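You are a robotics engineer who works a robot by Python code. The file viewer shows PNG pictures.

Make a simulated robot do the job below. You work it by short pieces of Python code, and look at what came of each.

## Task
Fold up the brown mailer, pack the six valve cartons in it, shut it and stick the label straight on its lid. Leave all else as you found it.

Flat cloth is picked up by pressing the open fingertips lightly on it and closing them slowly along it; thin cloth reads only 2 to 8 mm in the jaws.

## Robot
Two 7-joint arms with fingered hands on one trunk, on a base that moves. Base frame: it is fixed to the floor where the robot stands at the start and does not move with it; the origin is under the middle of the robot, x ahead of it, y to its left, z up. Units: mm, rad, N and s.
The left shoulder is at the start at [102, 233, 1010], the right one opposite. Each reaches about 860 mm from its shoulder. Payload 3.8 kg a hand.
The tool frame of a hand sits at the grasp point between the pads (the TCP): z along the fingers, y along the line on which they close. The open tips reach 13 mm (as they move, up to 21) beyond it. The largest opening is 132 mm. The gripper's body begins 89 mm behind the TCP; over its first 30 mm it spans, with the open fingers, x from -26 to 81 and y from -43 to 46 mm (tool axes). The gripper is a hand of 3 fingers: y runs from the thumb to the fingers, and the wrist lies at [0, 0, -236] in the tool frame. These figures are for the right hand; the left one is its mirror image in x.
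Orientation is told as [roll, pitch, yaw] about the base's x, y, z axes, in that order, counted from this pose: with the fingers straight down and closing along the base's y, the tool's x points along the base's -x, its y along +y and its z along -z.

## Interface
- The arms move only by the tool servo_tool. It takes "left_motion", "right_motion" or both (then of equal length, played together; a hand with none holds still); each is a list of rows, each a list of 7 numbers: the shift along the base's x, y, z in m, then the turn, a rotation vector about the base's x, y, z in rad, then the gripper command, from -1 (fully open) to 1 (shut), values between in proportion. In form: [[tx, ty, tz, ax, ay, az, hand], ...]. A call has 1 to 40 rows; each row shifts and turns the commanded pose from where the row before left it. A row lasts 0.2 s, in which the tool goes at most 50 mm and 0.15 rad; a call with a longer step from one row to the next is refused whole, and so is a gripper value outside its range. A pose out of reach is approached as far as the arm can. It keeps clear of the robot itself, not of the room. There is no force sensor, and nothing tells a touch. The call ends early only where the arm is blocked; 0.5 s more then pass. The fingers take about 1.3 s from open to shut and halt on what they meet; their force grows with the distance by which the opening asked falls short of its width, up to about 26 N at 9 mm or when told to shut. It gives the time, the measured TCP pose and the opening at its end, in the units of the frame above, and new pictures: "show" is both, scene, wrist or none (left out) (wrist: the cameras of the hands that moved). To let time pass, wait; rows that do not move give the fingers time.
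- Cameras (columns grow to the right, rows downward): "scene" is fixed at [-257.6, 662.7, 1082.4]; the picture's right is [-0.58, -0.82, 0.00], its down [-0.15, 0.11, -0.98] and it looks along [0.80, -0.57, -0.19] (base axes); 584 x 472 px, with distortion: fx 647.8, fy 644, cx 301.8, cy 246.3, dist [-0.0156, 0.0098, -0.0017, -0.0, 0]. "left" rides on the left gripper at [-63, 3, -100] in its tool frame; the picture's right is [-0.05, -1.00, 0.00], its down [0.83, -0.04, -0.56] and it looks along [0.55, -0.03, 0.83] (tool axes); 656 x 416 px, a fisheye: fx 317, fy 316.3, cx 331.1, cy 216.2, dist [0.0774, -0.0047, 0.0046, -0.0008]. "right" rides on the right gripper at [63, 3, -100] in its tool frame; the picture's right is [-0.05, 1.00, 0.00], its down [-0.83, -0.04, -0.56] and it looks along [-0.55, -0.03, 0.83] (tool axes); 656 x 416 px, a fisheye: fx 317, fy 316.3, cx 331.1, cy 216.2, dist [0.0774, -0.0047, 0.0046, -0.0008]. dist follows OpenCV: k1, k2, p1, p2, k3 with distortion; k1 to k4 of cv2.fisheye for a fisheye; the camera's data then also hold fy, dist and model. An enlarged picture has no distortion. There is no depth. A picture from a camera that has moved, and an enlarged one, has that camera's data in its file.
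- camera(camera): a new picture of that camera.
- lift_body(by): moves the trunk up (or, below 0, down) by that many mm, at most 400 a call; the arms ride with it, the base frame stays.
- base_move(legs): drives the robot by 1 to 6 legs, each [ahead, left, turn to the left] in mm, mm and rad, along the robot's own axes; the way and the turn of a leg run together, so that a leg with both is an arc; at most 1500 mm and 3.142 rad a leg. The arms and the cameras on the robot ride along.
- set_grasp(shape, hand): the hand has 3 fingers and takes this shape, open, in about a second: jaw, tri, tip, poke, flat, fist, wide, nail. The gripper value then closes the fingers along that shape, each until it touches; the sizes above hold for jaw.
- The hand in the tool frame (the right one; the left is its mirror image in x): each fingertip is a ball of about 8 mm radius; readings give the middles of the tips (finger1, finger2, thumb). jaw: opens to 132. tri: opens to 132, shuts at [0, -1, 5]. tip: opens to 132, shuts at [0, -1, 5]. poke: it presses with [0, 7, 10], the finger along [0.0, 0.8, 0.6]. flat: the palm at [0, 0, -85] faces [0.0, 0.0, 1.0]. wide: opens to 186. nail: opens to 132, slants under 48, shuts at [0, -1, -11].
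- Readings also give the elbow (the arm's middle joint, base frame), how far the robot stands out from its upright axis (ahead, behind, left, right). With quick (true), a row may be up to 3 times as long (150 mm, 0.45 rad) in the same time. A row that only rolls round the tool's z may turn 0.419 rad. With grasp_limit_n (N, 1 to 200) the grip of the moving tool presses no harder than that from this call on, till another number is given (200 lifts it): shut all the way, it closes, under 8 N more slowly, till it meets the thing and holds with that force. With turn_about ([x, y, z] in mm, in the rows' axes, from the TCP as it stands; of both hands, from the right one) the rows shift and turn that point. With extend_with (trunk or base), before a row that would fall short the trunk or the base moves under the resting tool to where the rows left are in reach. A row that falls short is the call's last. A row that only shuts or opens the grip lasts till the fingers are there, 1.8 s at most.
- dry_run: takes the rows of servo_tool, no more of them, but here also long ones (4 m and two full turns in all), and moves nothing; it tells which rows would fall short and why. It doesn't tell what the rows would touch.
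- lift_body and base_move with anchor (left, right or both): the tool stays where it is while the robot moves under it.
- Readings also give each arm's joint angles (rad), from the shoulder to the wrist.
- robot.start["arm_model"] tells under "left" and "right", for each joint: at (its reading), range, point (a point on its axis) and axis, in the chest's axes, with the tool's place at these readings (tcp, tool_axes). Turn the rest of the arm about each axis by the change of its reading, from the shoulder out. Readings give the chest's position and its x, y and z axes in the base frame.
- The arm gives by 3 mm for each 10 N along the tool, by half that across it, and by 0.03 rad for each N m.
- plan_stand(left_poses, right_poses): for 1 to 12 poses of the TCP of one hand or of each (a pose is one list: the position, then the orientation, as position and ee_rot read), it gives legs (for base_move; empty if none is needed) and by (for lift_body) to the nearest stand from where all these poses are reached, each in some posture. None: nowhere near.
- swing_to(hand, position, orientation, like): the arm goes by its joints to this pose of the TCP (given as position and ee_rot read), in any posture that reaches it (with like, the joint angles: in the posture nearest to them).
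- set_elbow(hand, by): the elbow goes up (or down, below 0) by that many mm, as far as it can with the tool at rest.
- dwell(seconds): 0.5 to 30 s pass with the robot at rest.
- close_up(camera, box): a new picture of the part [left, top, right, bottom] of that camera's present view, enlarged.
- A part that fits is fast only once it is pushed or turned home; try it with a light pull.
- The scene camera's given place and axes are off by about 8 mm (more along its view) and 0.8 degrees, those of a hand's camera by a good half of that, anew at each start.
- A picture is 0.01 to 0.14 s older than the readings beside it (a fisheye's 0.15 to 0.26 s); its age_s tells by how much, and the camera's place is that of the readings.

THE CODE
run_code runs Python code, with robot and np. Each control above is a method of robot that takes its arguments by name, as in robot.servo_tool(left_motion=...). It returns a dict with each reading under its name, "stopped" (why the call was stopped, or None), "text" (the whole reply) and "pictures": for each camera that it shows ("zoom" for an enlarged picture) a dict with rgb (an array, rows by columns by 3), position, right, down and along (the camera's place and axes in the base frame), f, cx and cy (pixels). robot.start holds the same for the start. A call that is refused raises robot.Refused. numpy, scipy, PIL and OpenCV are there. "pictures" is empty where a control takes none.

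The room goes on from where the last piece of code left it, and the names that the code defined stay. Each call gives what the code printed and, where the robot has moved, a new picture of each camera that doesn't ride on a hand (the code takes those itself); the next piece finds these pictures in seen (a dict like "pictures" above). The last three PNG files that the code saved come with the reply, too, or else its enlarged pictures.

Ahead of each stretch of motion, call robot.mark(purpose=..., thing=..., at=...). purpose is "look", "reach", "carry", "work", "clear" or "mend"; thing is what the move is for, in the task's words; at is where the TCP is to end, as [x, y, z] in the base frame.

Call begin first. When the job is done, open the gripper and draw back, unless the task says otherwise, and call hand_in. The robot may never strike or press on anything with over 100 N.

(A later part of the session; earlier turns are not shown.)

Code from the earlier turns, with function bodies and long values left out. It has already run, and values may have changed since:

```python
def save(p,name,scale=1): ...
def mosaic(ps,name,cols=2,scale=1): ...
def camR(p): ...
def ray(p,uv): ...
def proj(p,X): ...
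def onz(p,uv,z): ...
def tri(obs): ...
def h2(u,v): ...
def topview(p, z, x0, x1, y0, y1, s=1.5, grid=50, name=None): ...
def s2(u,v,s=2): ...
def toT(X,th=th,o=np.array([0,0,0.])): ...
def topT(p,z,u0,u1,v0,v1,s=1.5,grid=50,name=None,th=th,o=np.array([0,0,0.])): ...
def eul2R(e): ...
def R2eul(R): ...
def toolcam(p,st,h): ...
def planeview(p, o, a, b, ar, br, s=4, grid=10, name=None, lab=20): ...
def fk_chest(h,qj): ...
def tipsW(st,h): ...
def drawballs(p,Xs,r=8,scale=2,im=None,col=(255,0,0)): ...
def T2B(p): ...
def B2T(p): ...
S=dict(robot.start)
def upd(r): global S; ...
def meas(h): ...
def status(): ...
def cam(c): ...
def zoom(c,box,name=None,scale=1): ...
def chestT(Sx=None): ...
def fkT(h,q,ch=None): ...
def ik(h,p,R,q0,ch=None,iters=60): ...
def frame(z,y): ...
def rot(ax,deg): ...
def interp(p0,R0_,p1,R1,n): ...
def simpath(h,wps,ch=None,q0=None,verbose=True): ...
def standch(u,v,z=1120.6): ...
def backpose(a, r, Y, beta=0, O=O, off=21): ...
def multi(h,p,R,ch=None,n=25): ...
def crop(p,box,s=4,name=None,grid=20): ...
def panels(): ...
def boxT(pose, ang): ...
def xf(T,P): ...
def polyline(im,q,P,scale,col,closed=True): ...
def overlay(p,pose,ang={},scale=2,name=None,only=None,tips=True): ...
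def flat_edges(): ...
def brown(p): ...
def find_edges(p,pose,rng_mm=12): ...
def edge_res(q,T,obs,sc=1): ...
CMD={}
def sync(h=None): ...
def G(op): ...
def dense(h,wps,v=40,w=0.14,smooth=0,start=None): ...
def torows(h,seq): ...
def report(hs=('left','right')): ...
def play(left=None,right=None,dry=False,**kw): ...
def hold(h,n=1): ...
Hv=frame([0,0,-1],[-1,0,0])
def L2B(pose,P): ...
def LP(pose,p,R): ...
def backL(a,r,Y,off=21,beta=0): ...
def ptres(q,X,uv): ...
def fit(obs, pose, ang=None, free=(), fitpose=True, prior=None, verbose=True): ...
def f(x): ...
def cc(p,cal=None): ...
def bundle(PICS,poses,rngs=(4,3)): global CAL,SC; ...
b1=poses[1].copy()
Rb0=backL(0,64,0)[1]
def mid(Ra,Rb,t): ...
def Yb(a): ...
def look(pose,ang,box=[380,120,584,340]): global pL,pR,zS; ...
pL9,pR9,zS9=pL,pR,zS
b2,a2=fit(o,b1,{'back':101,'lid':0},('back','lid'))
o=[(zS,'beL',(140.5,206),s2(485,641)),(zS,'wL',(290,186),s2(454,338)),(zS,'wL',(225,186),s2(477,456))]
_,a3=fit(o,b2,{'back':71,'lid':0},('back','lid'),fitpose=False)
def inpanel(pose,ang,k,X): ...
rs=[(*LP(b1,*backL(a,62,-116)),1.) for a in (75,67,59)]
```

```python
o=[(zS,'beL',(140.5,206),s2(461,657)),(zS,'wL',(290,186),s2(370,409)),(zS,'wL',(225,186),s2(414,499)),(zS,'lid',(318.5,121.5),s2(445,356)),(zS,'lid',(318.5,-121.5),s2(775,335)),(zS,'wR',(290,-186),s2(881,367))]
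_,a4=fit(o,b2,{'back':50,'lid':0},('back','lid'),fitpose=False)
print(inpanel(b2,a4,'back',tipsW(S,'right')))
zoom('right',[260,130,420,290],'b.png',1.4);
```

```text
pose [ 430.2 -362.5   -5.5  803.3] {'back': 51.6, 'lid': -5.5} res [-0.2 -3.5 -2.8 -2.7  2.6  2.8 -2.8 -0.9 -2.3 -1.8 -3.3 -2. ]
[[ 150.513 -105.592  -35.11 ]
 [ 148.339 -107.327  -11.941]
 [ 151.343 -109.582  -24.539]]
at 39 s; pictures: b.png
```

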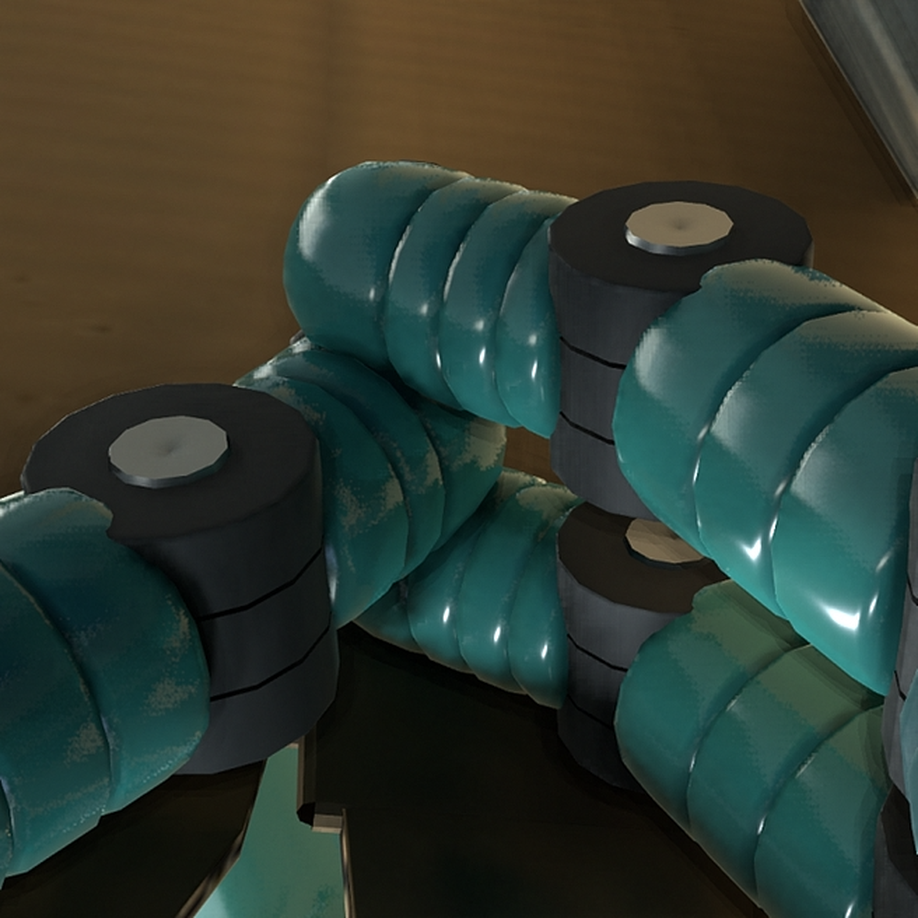

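```python
c=CMD['left']
ls=[(c[0]+[0,0,-2],c[1],1.)]
rs=dense('right',[(*LP(b2,*backL(54,62,-110,15)),1,8)])
rs+=[(*LP(b2,*backL(a,62,-110,15)),1.) for a in np.linspace(62,126,9)]
robot.mark(purpose='work',thing='back wall of the brown mailer',at=rs[-1][0].tolist())
play(left=ls,right=rs)
look(b2,{'back':126},[380,80,584,330])
```

```text
left [ 441.4 -316.   811.5] meas-cmd [-0.3 -2.   8.2] rot [-0.2 -0.4  0.1] open 0.1 q [ 1.68  0.83 -1.6   2.4  -2.44  1.56  1.97] elb [ 410.  -31. 1086.]
right [ 480.8 -479.7  865.9] meas-cmd [ 0.8 -1.9  1.9] rot [-0.  -0.2 -0.1] open 0.0 q [ 0.47  0.34  0.12  1.74 -1.31  1.4  -1.92] elb [ 164. -729.  810.]
t 41.4 stopped: None
at 41 s; pictures: scene, a.png, b.png
```

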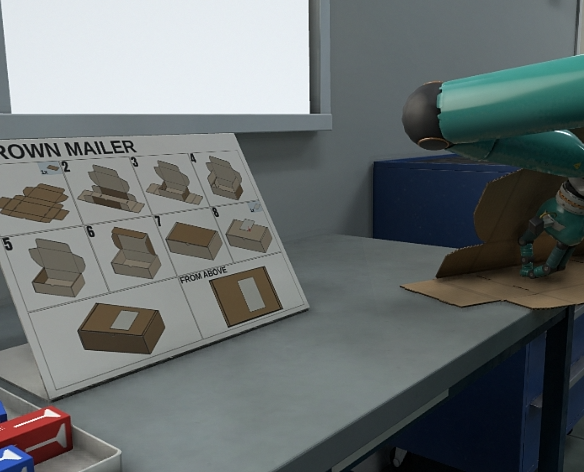

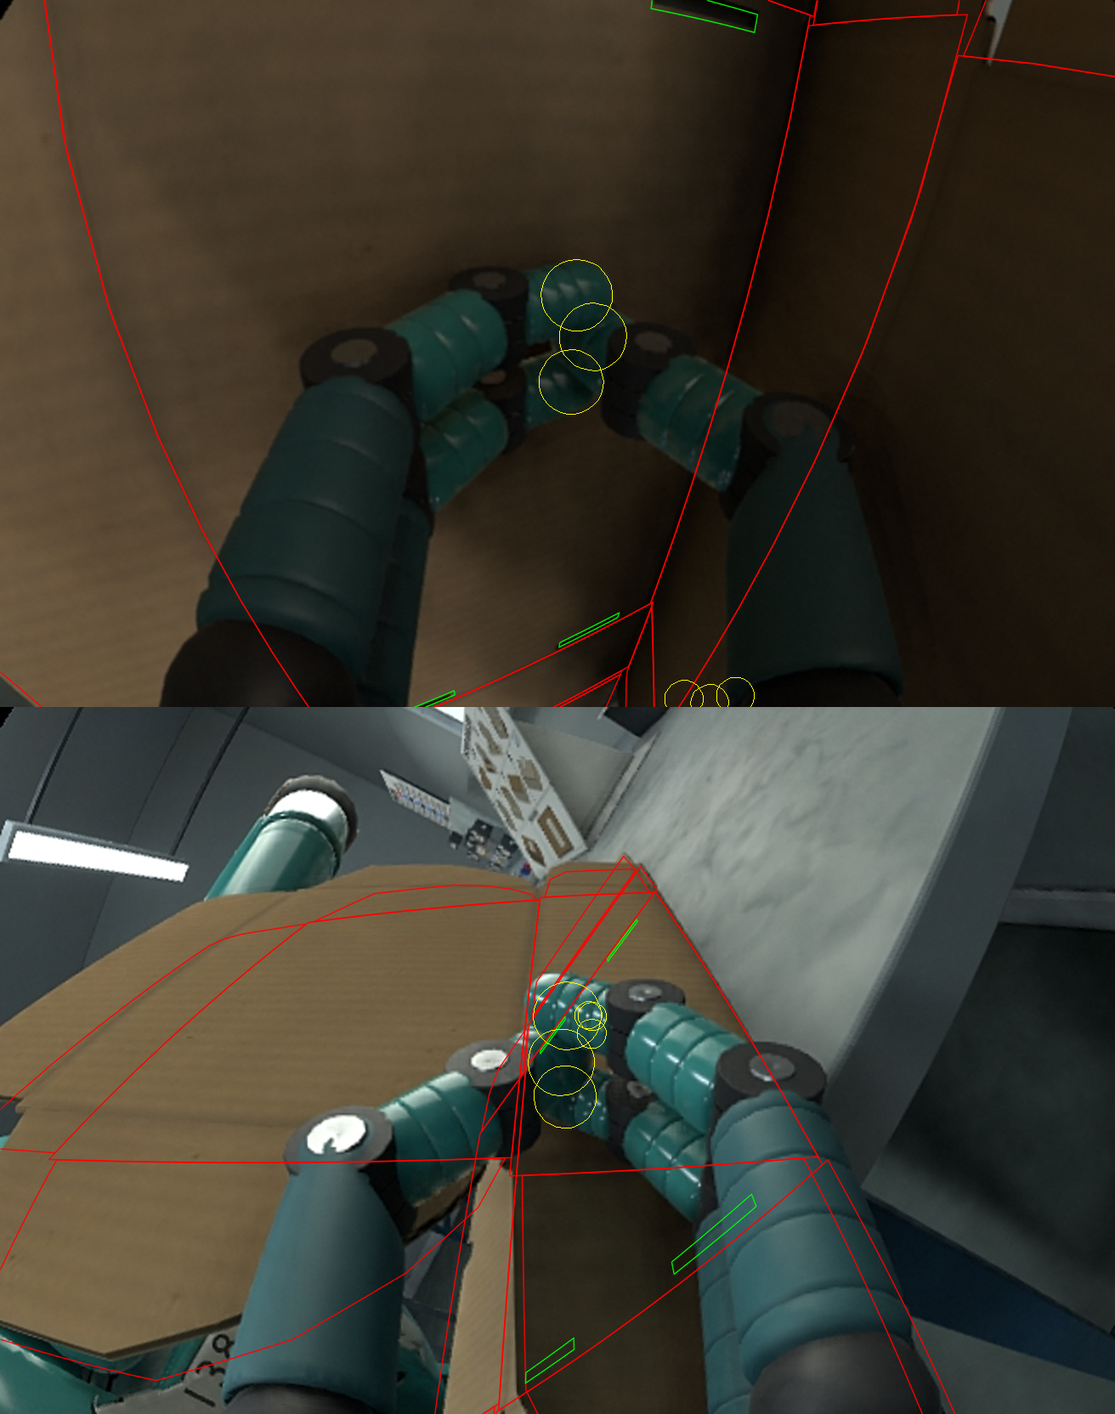

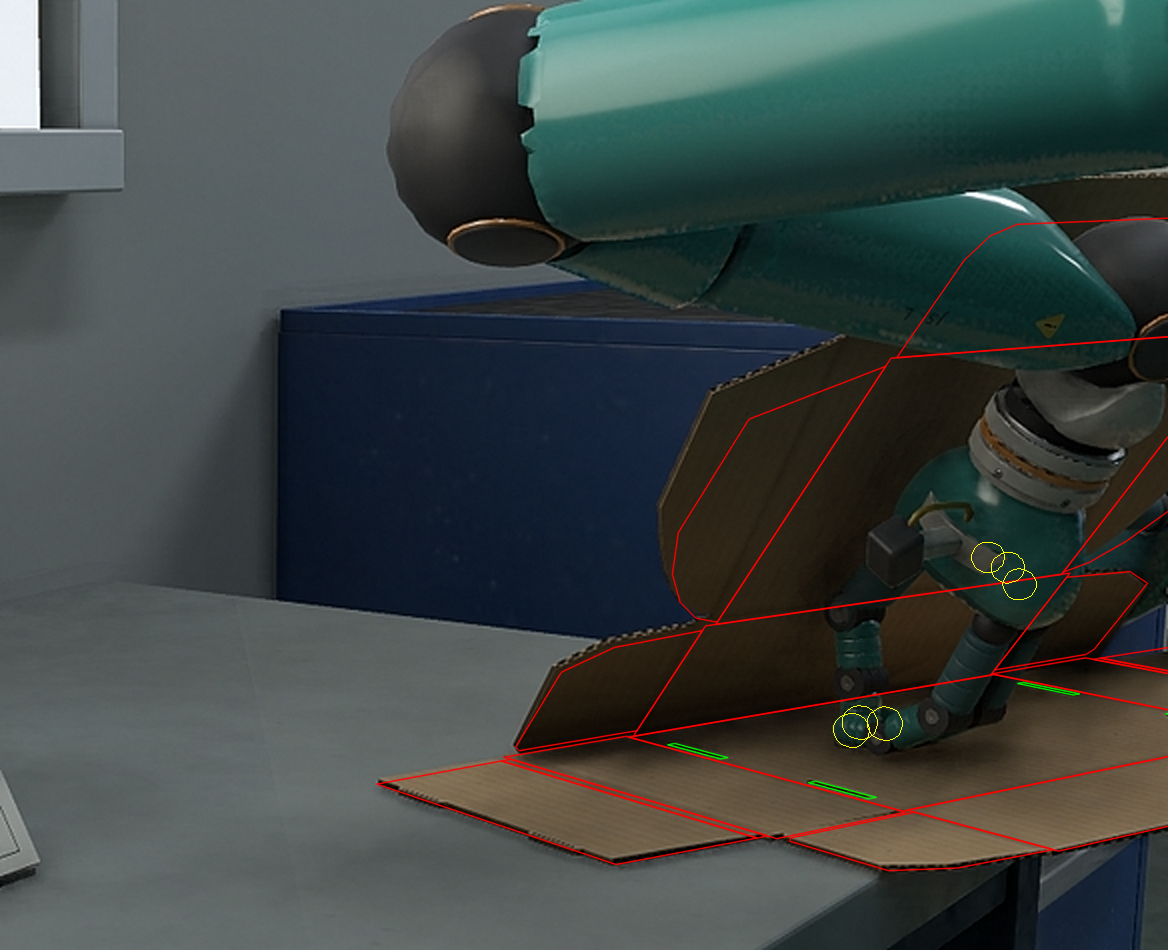

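```python
o=[(zS,'beL',(140.5,206),s2(556,668)),(zS,'wL',(290,186),s2(712,393)),(zS,'wL',(225,186),s2(662,503))]
_,a5=fit(o,b2,{'back':121,'lid':0},('back',),fitpose=False)
rs=[(*LP(b2,*backL(a,62,-110,15)),1.) for a in np.linspace(118,62,8)]
play(right=rs)
look(b2,{'back':75},[380,80,584,330])
```

```text
pose [ 430.2 -362.5   -5.5  803.3] {'back': 120.2, 'lid': 0.0} res [-0.9 -2.4  2.5 -1.9 -1.3  3.5]
right [ 547.2 -484.9  848.5] meas-cmd [ 0.6 -0.8 -1.1] rot [0.2 0.  0.2] open 0.0 q [ 0.65  0.43  0.02  1.43 -1.19  1.36 -0.95] elb [ 228. -745.  836.]
t 43.4 stopped: None
at 43 s; pictures: scene, a.png, b.png
```

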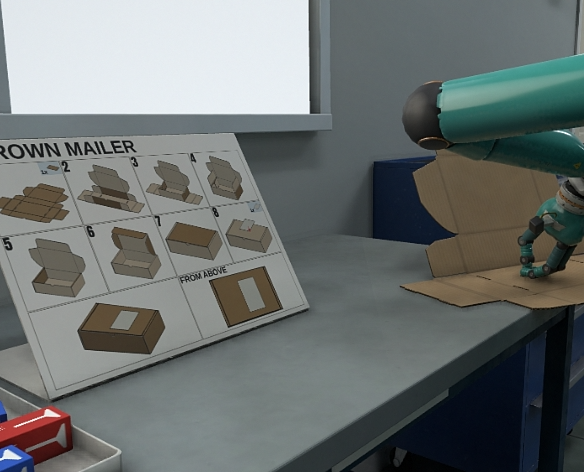

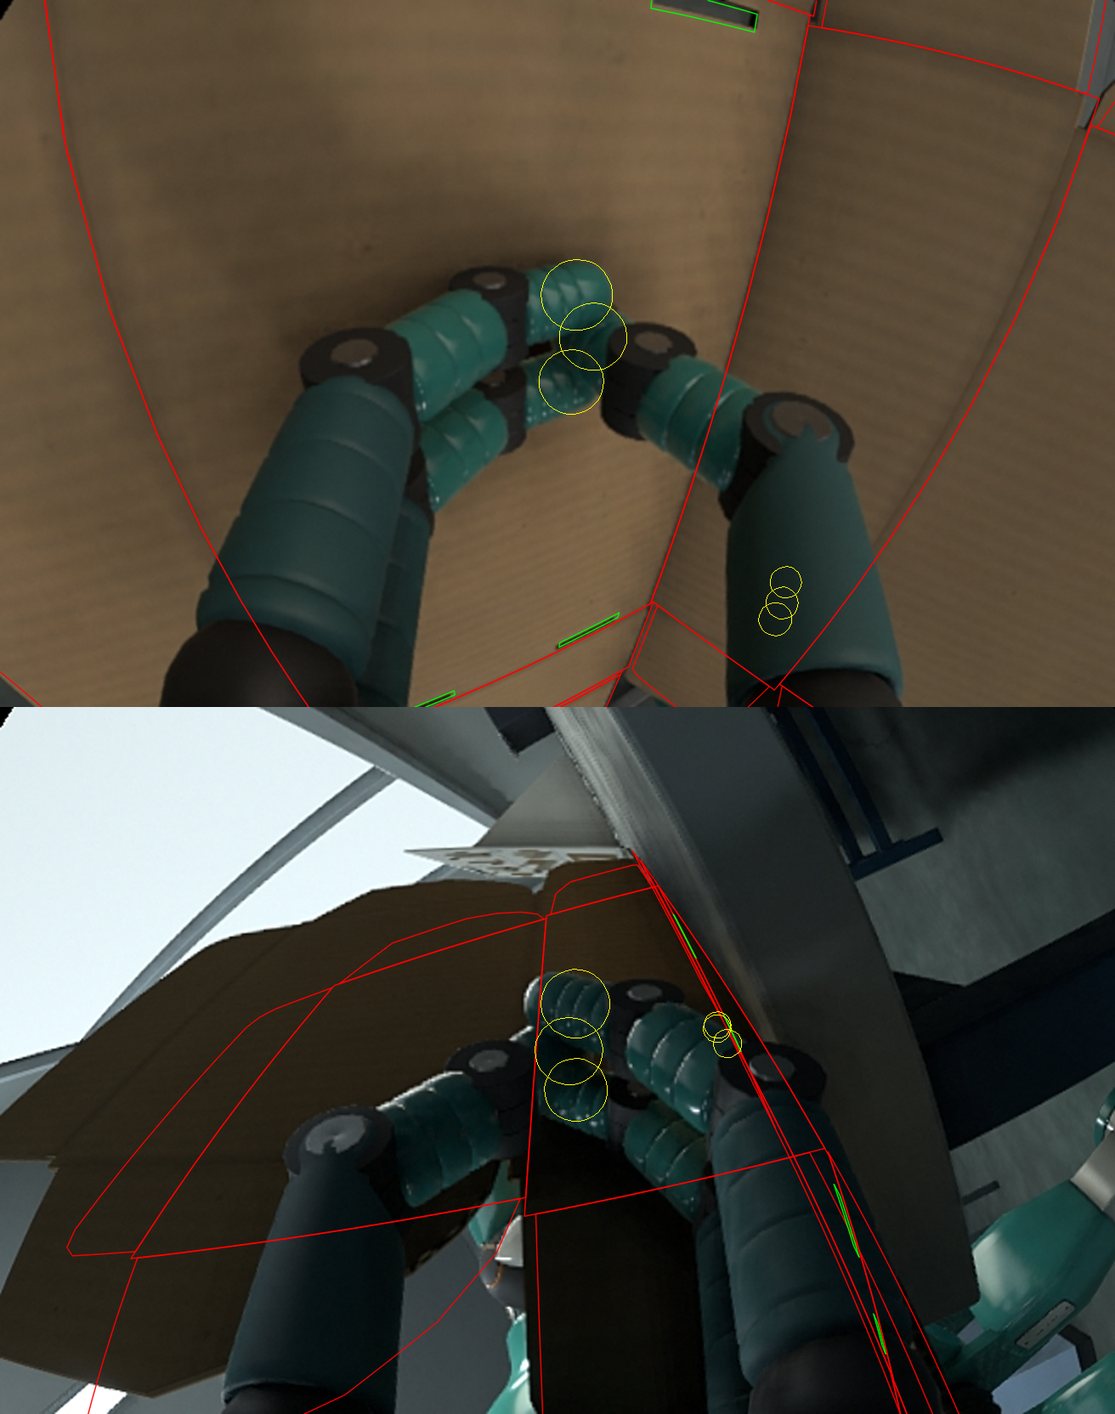

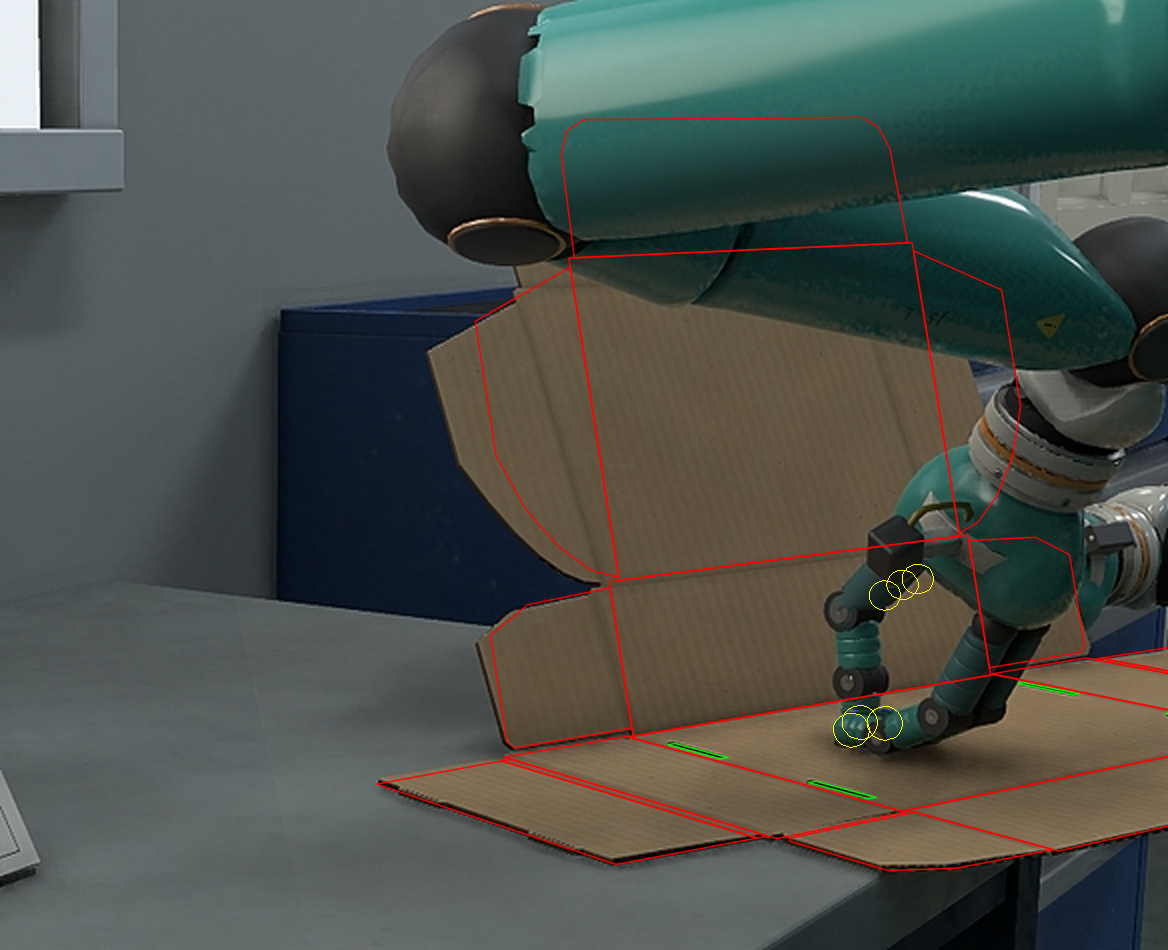

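```python
def backfit(z,ear,w1,w2,g):
    o=[(z,'beL',(140.5,206),s2(*ear)),(z,'wL',(290,186),s2(*w1)),(z,'wL',(225,186),s2(*w2))]
    return fit(o,b2,{'back':g,'lid':0},('back',),fitpose=False)[1]
backfit(zS,(478,645),(429,352),(459,463),65)
zSprev=zS
rs=[(*LP(b2,*backL(a,62,-112,15)),1.) for a in (54,46)]
play(right=rs)
zS=zoom('scene',[380,80,584,330])
mosaic([zSprev,zS],'a.png',2,1.4)
```

```text
pose [ 430.2 -362.5   -5.5  803.3] {'back': 64.3, 'lid': 0.0} res [-1.  -2.7 -1.4 -3.6  1.2  2.9]
right [ 558.2 -487.9  834.8] meas-cmd [ 0.8 -0.7 -0.6] rot [-0.1 -0.3  0.3] open 0.0 q [ 0.68  0.44  0.    1.34 -1.18  1.38 -0.73] elb [ 239. -742.  841.]
t 44.5 stopped: None
at 45 s; pictures: scene, a.png
```

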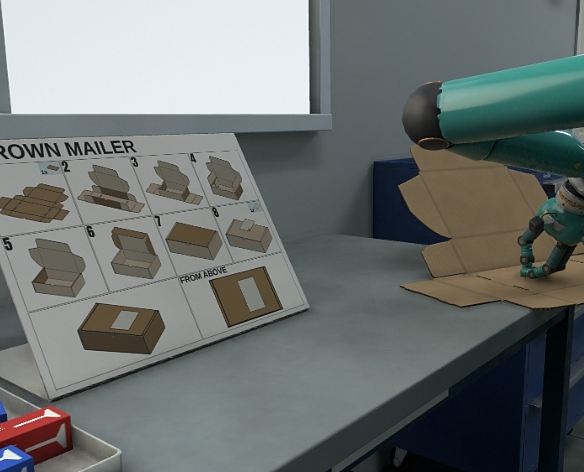

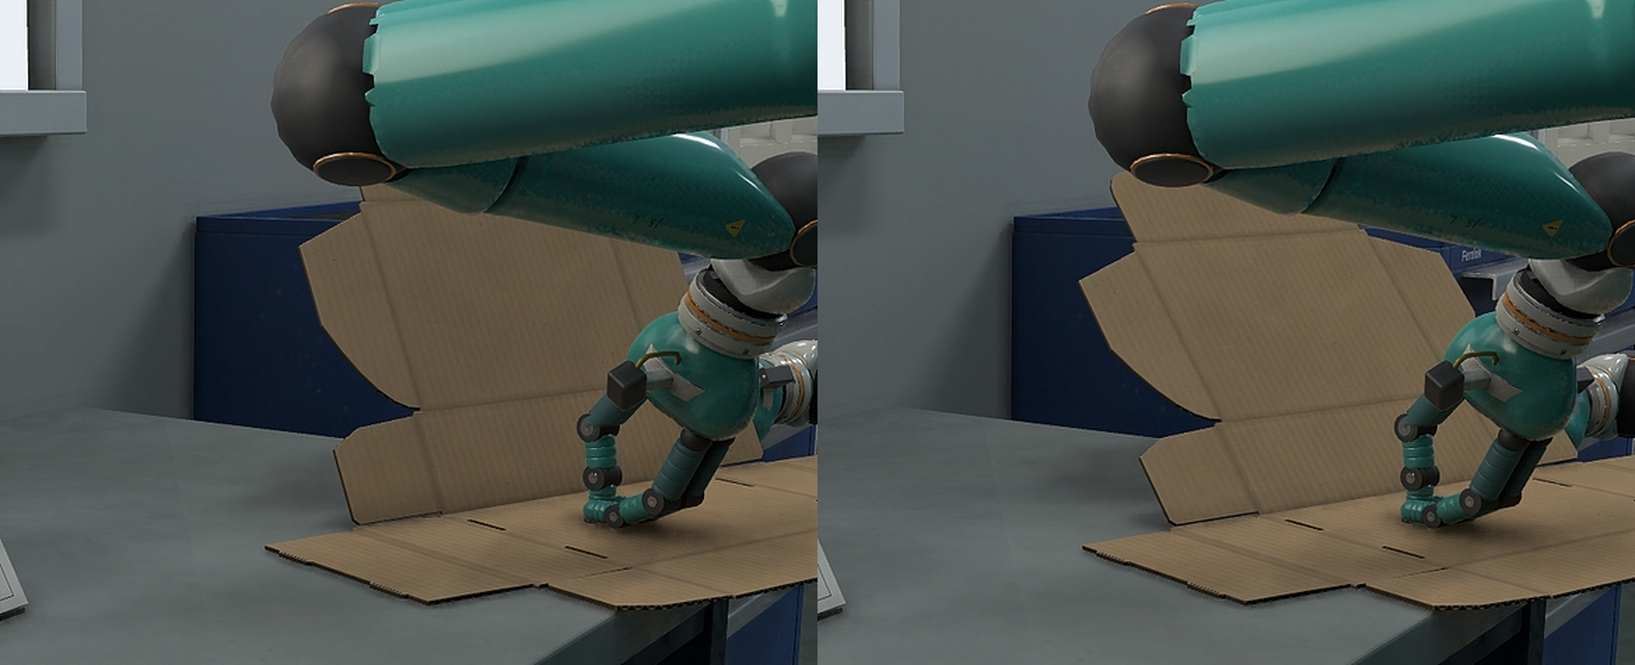

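```python
zSprev=zS
rs=[(*LP(b2,*backL(a,62,Y,15)),1.) for a,Y in ((38,-116),(30,-120),(22,-122))]
play(right=rs)
zS=zoom('scene',[380,80,584,330])
mosaic([overlay(zSprev,b2,{'back':50},scale=1),overlay(zS,b2,{'back':25},scale=1)],'a.png',2,1.4)
```

```text
right [ 566.  -497.5  808.5] meas-cmd [ 1.4  0.4 -1.3] rot [-0.   0.2  0.3] open 0.0 q [ 0.72  0.47 -0.05  1.2  -1.11  1.39 -0.42] elb [ 248. -743.  848.]
t 45.6 stopped: None
at 46 s; pictures: scene, a.png
```

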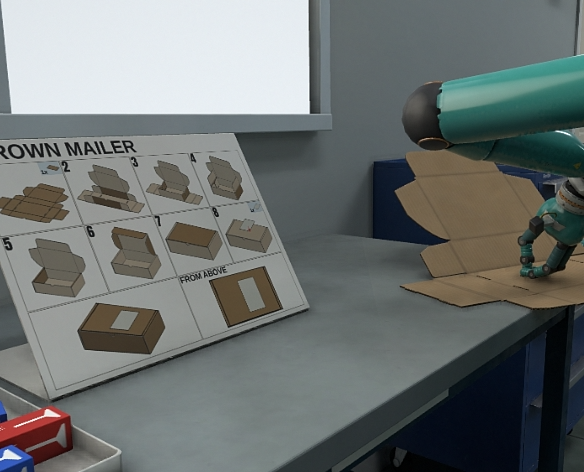

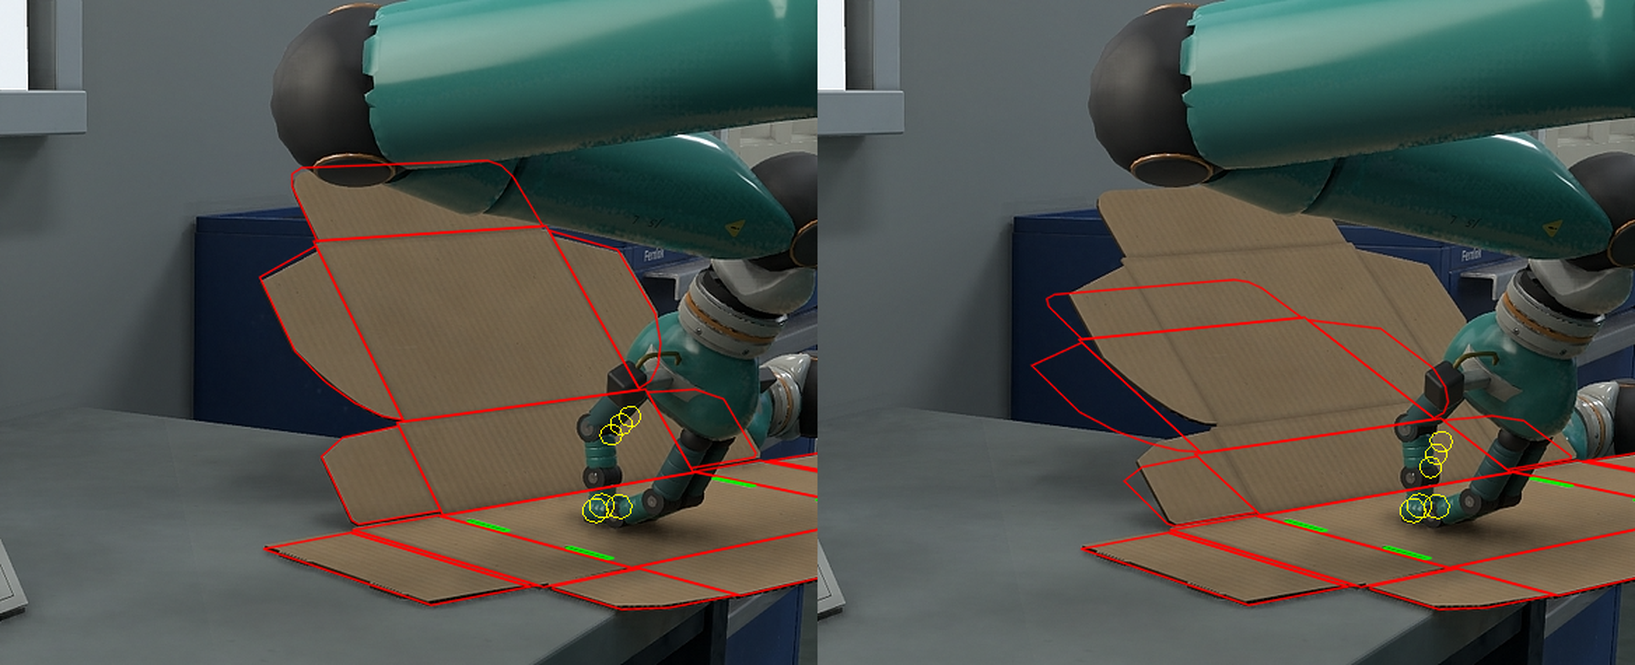

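```python
def frontL(a,r,Y,off=15,beta=8):
    Ra=rot('y',a);rad=Ra@[-1,0,0];n=Ra@[0,0,-1]
    p=np.array([-82.5,Y,0])+rad*r+n*(off+3)
    z=np.array([0,1,0])*np.cos(np.radians(beta))-n*np.sin(np.radians(beta))
    return p,frame(z,rad)
R2=rot('z',b2[2]);c=CMD['left']
ls=dense('left',[([c[0][0]+2,c[0][1]-1,809],R2@Hv,1)],w=0.06)
Rfl=frontL(0,60,0)[1]
rs=dense('right',[(L2B(b2,[140,-175,-25]),None,1,25),(L2B(b2,[105,-205,-60]),R2@Rb0,1,30),(L2B(b2,[-90,-200,-60]),R2@Rfl,1,40),(L2B(b2,[-138,-110,-42]),None,1,30),(*LP(b2,*frontL(-10,60,-92)),1,20)],smooth=1)
fold=[(*LP(b2,*frontL(a,60,-92)),1.) for a in np.linspace(-3,124,17)]
play(right=rs+fold,dry=True)
robot.mark(purpose='reach',thing='front wall of the brown mailer',at=rs[-1][0].tolist())
play(left=ls,right=rs)
look(b2,{'back':45},[380,80,584,330])
```

```text
34 rows; dry: every row is in reach
right fingertips at the last pose, as now bent (base frame): [[351.0, -442.0, 870.0], [370.0, -448.0, 857.0], [359.0, -447.0, 862.0]]
left [ 447.8 -317.   815.2] meas-cmd [ 4.1 -2.   6.2] rot [-0.  -0.7  0.3] open 0.1 q [ 1.76  0.88 -1.47  2.04 -1.7   1.36  1.47] elb [ 411.  -25. 1118.]
right [ 284.8 -441.8  772.6] meas-cmd [ 1.2 -0.9 -2.6] rot [ 0.  -0.2  0.2] open 0.0 q [-0.06  0.3  -0.14  1.87 -1.16  1.33 -0.4 ] elb [ -14. -727.  822.]
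t 49.5 stopped: None
at 49 s; pictures: scene, a.png, b.png
```

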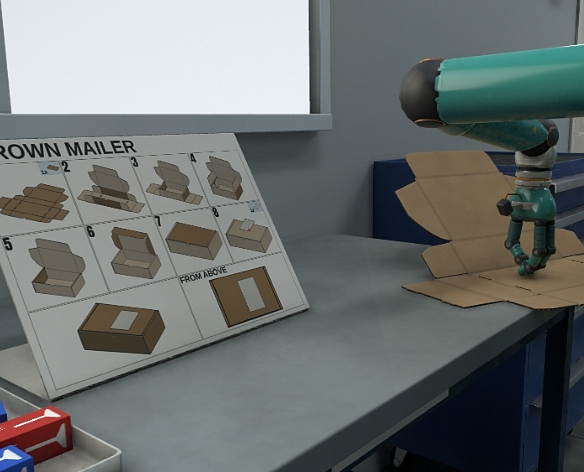

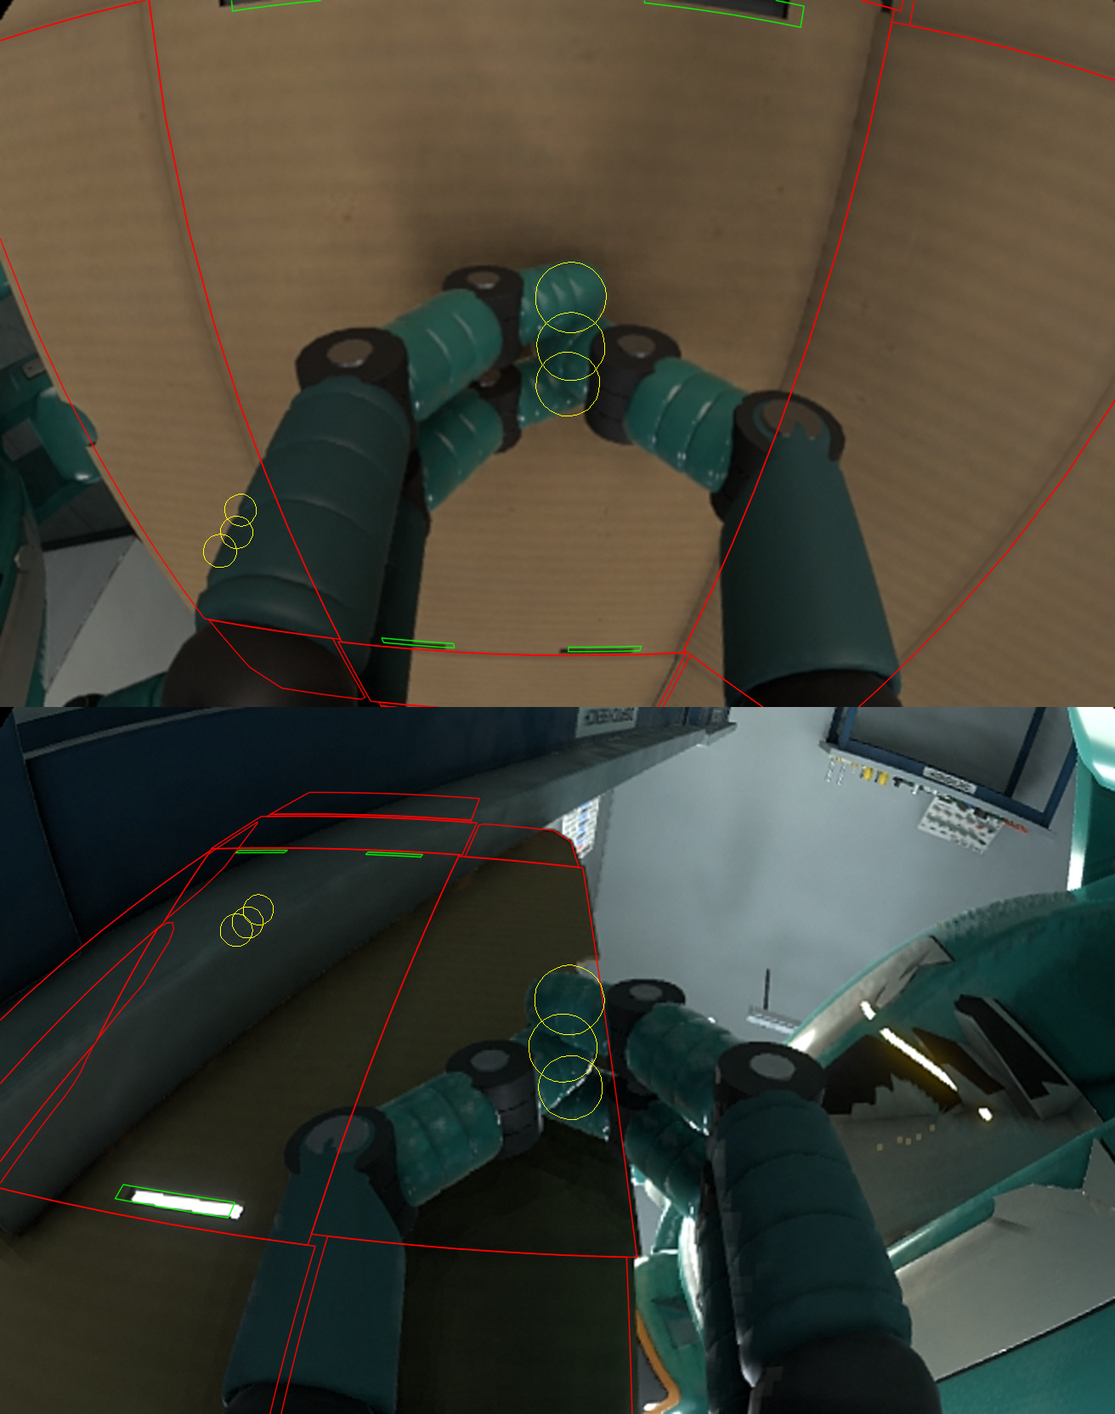

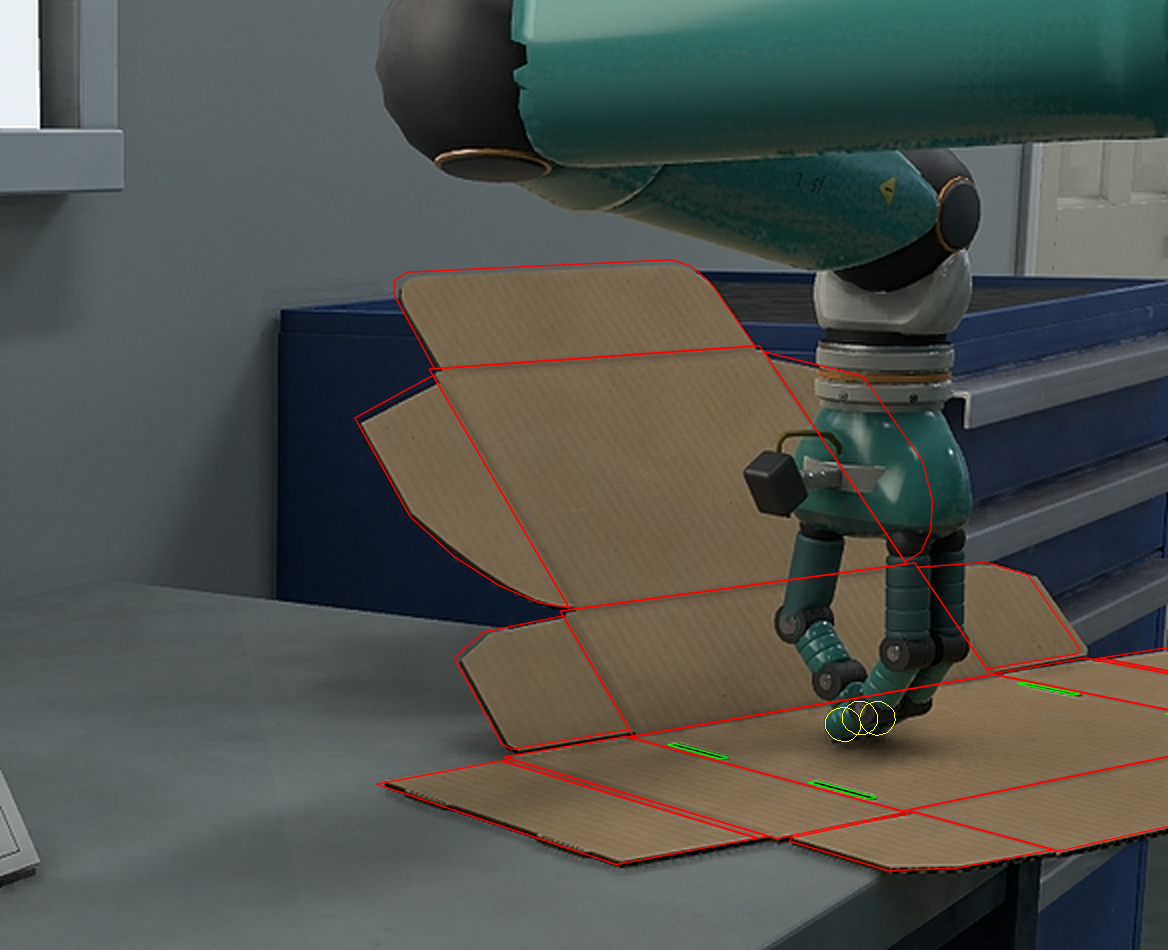

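```python
b3=b2.copy();b3[0]-=2
fold=[(*LP(b3,*frontL(a,58,-92)),1.) for a in np.linspace(-3,123,17)]
robot.mark(purpose='work',thing='front wall of the brown mailer',at=fold[-1][0].tolist())
play(right=fold)
pLa=cam('left');zSa=zoom('scene',[440,180,584,330])
back=[(*LP(b3,*frontL(a,58,-92)),1.) for a in np.linspace(115,51,9)]
play(right=back)
pL=cam('left');zS=zoom('scene',[440,180,584,330]);pR=cam('right')
mosaic([overlay(zSa,b3,{'back':45,'front':120},scale=1.5),overlay(zS,b3,{'back':45,'front':75},scale=1.5)],'b.png',2)
mosaic([overlay(pLa,b3,{'back':45,'front':120}),overlay(pL,b3,{'back':45,'front':75})],'a.png',1,0.8)
```

```text
right [ 353.  -447.2  862.5] meas-cmd [-0.7  0.6  0.8] rot [0.3 0.2 0.1] open 0.0 q [ 0.13  0.87 -0.36  2.26 -1.1   0.6   2.31] elb [  76. -872.  895.]
t 53.3 stopped: None
right [ 287.2 -441.9  835.7] meas-cmd [ 0.2 -0.5 -1.3] rot [-0.  0.  0.] open 0.0 q [-0.16  0.49 -0.22  2.18 -1.13  0.97  0.8 ] elb [ -36. -779.  854.]
t 56.2 stopped: None
at 56 s; pictures: scene, b.png, a.png
```

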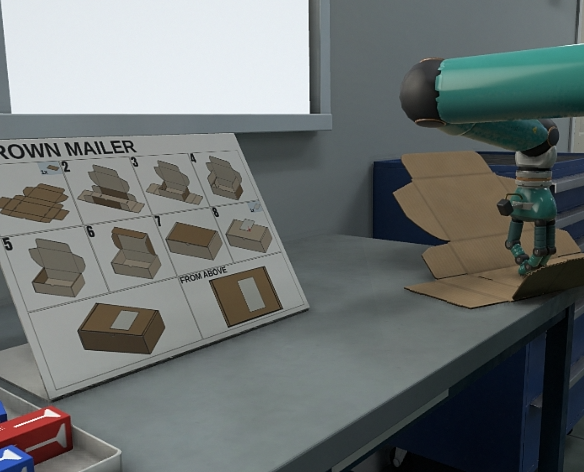

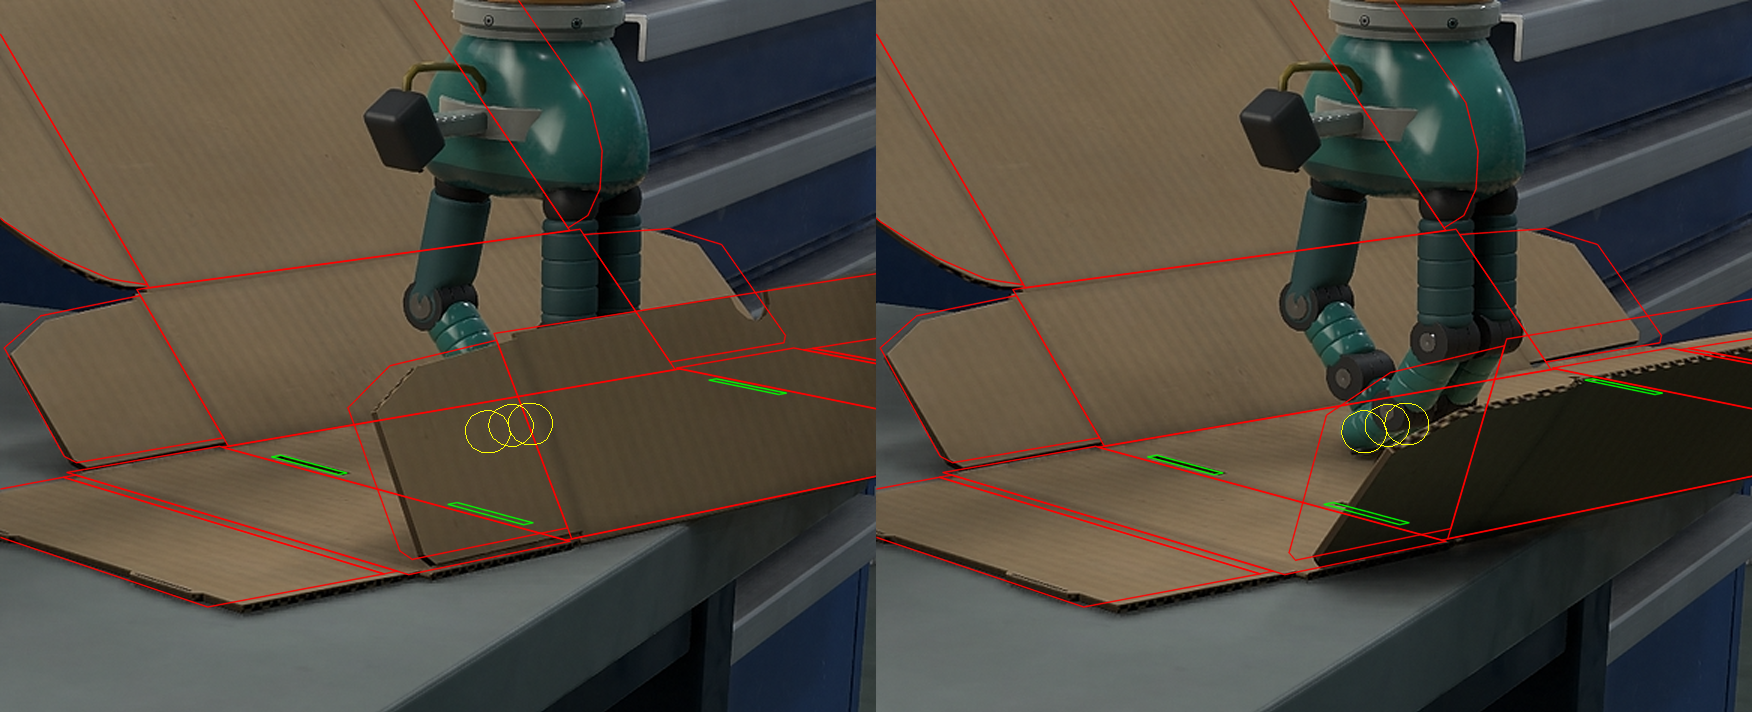

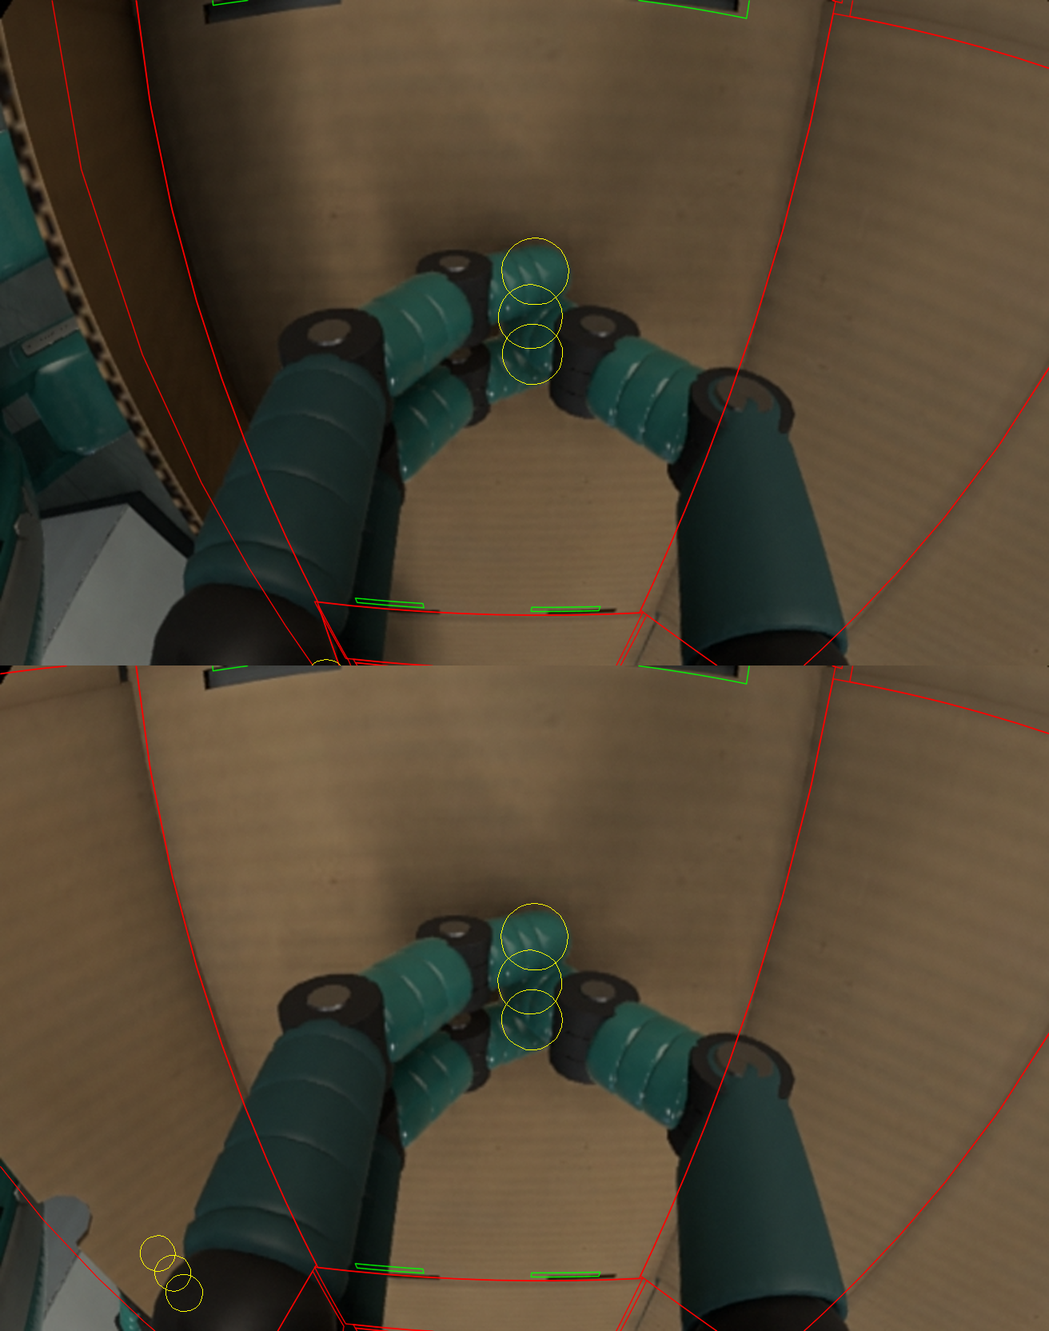

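```python
zSb=zS
back=[(*LP(b3,*frontL(a,58,-92)),1.) for a in (43,35,27)]
play(right=back)
zS=zoom('scene',[440,180,584,330])
mosaic([zSb,zS],'b.png',2,1.5)
o=[(zSb,'base',P,s2(*uv,1.5)) for uv,P in(((1117-876,605),(-76.8,288.5)),((1190-876,465),(43.6,124.4)),((1102-876,443),(84.5,128)))]
o+=[(pL,'base',(-60.6,122.1),s2(207,689-666,1.6)),(pL,'base',(60.6,122.1),s2(738,678-666,1.6)),(pL,'base',(60.6,-124.4),s2(616,1276-666,1.6))]
b4,_=fit(o,b3)
for z,uv in((zSa,(374,413)),(zSb,(1388-876,452))):
    fit([(z,'feL',(-140.5,206),s2(*uv,1.5))],b4,{'front':80},('front',),fitpose=False)
```

```text
right [ 279.  -439.7  812.5] meas-cmd [ 1.3  0.8 -1.1] rot [-0.  -0.1  0.1] open 0.0 q [-0.15  0.39 -0.19  2.07 -1.13  1.13  0.3 ] elb [ -42. -751.  842.]
t 57.2 stopped: None
pose [ 431.1 -365.    -3.1  803.3] {} res [-0.3  1.5 -0.2 -0.   0.1  1.1  0.   0.7  0.2  0.7 -0.1 -1.1]
pose [ 431.1 -365.    -3.1  803.3] {'front': 119.0} res [-0.7 -1.9]
pose [ 431.1 -365.    -3.1  803.3] {'front': 56.7} res [ 2.  -1.5]
at 57 s; pictures: scene, b.png
```

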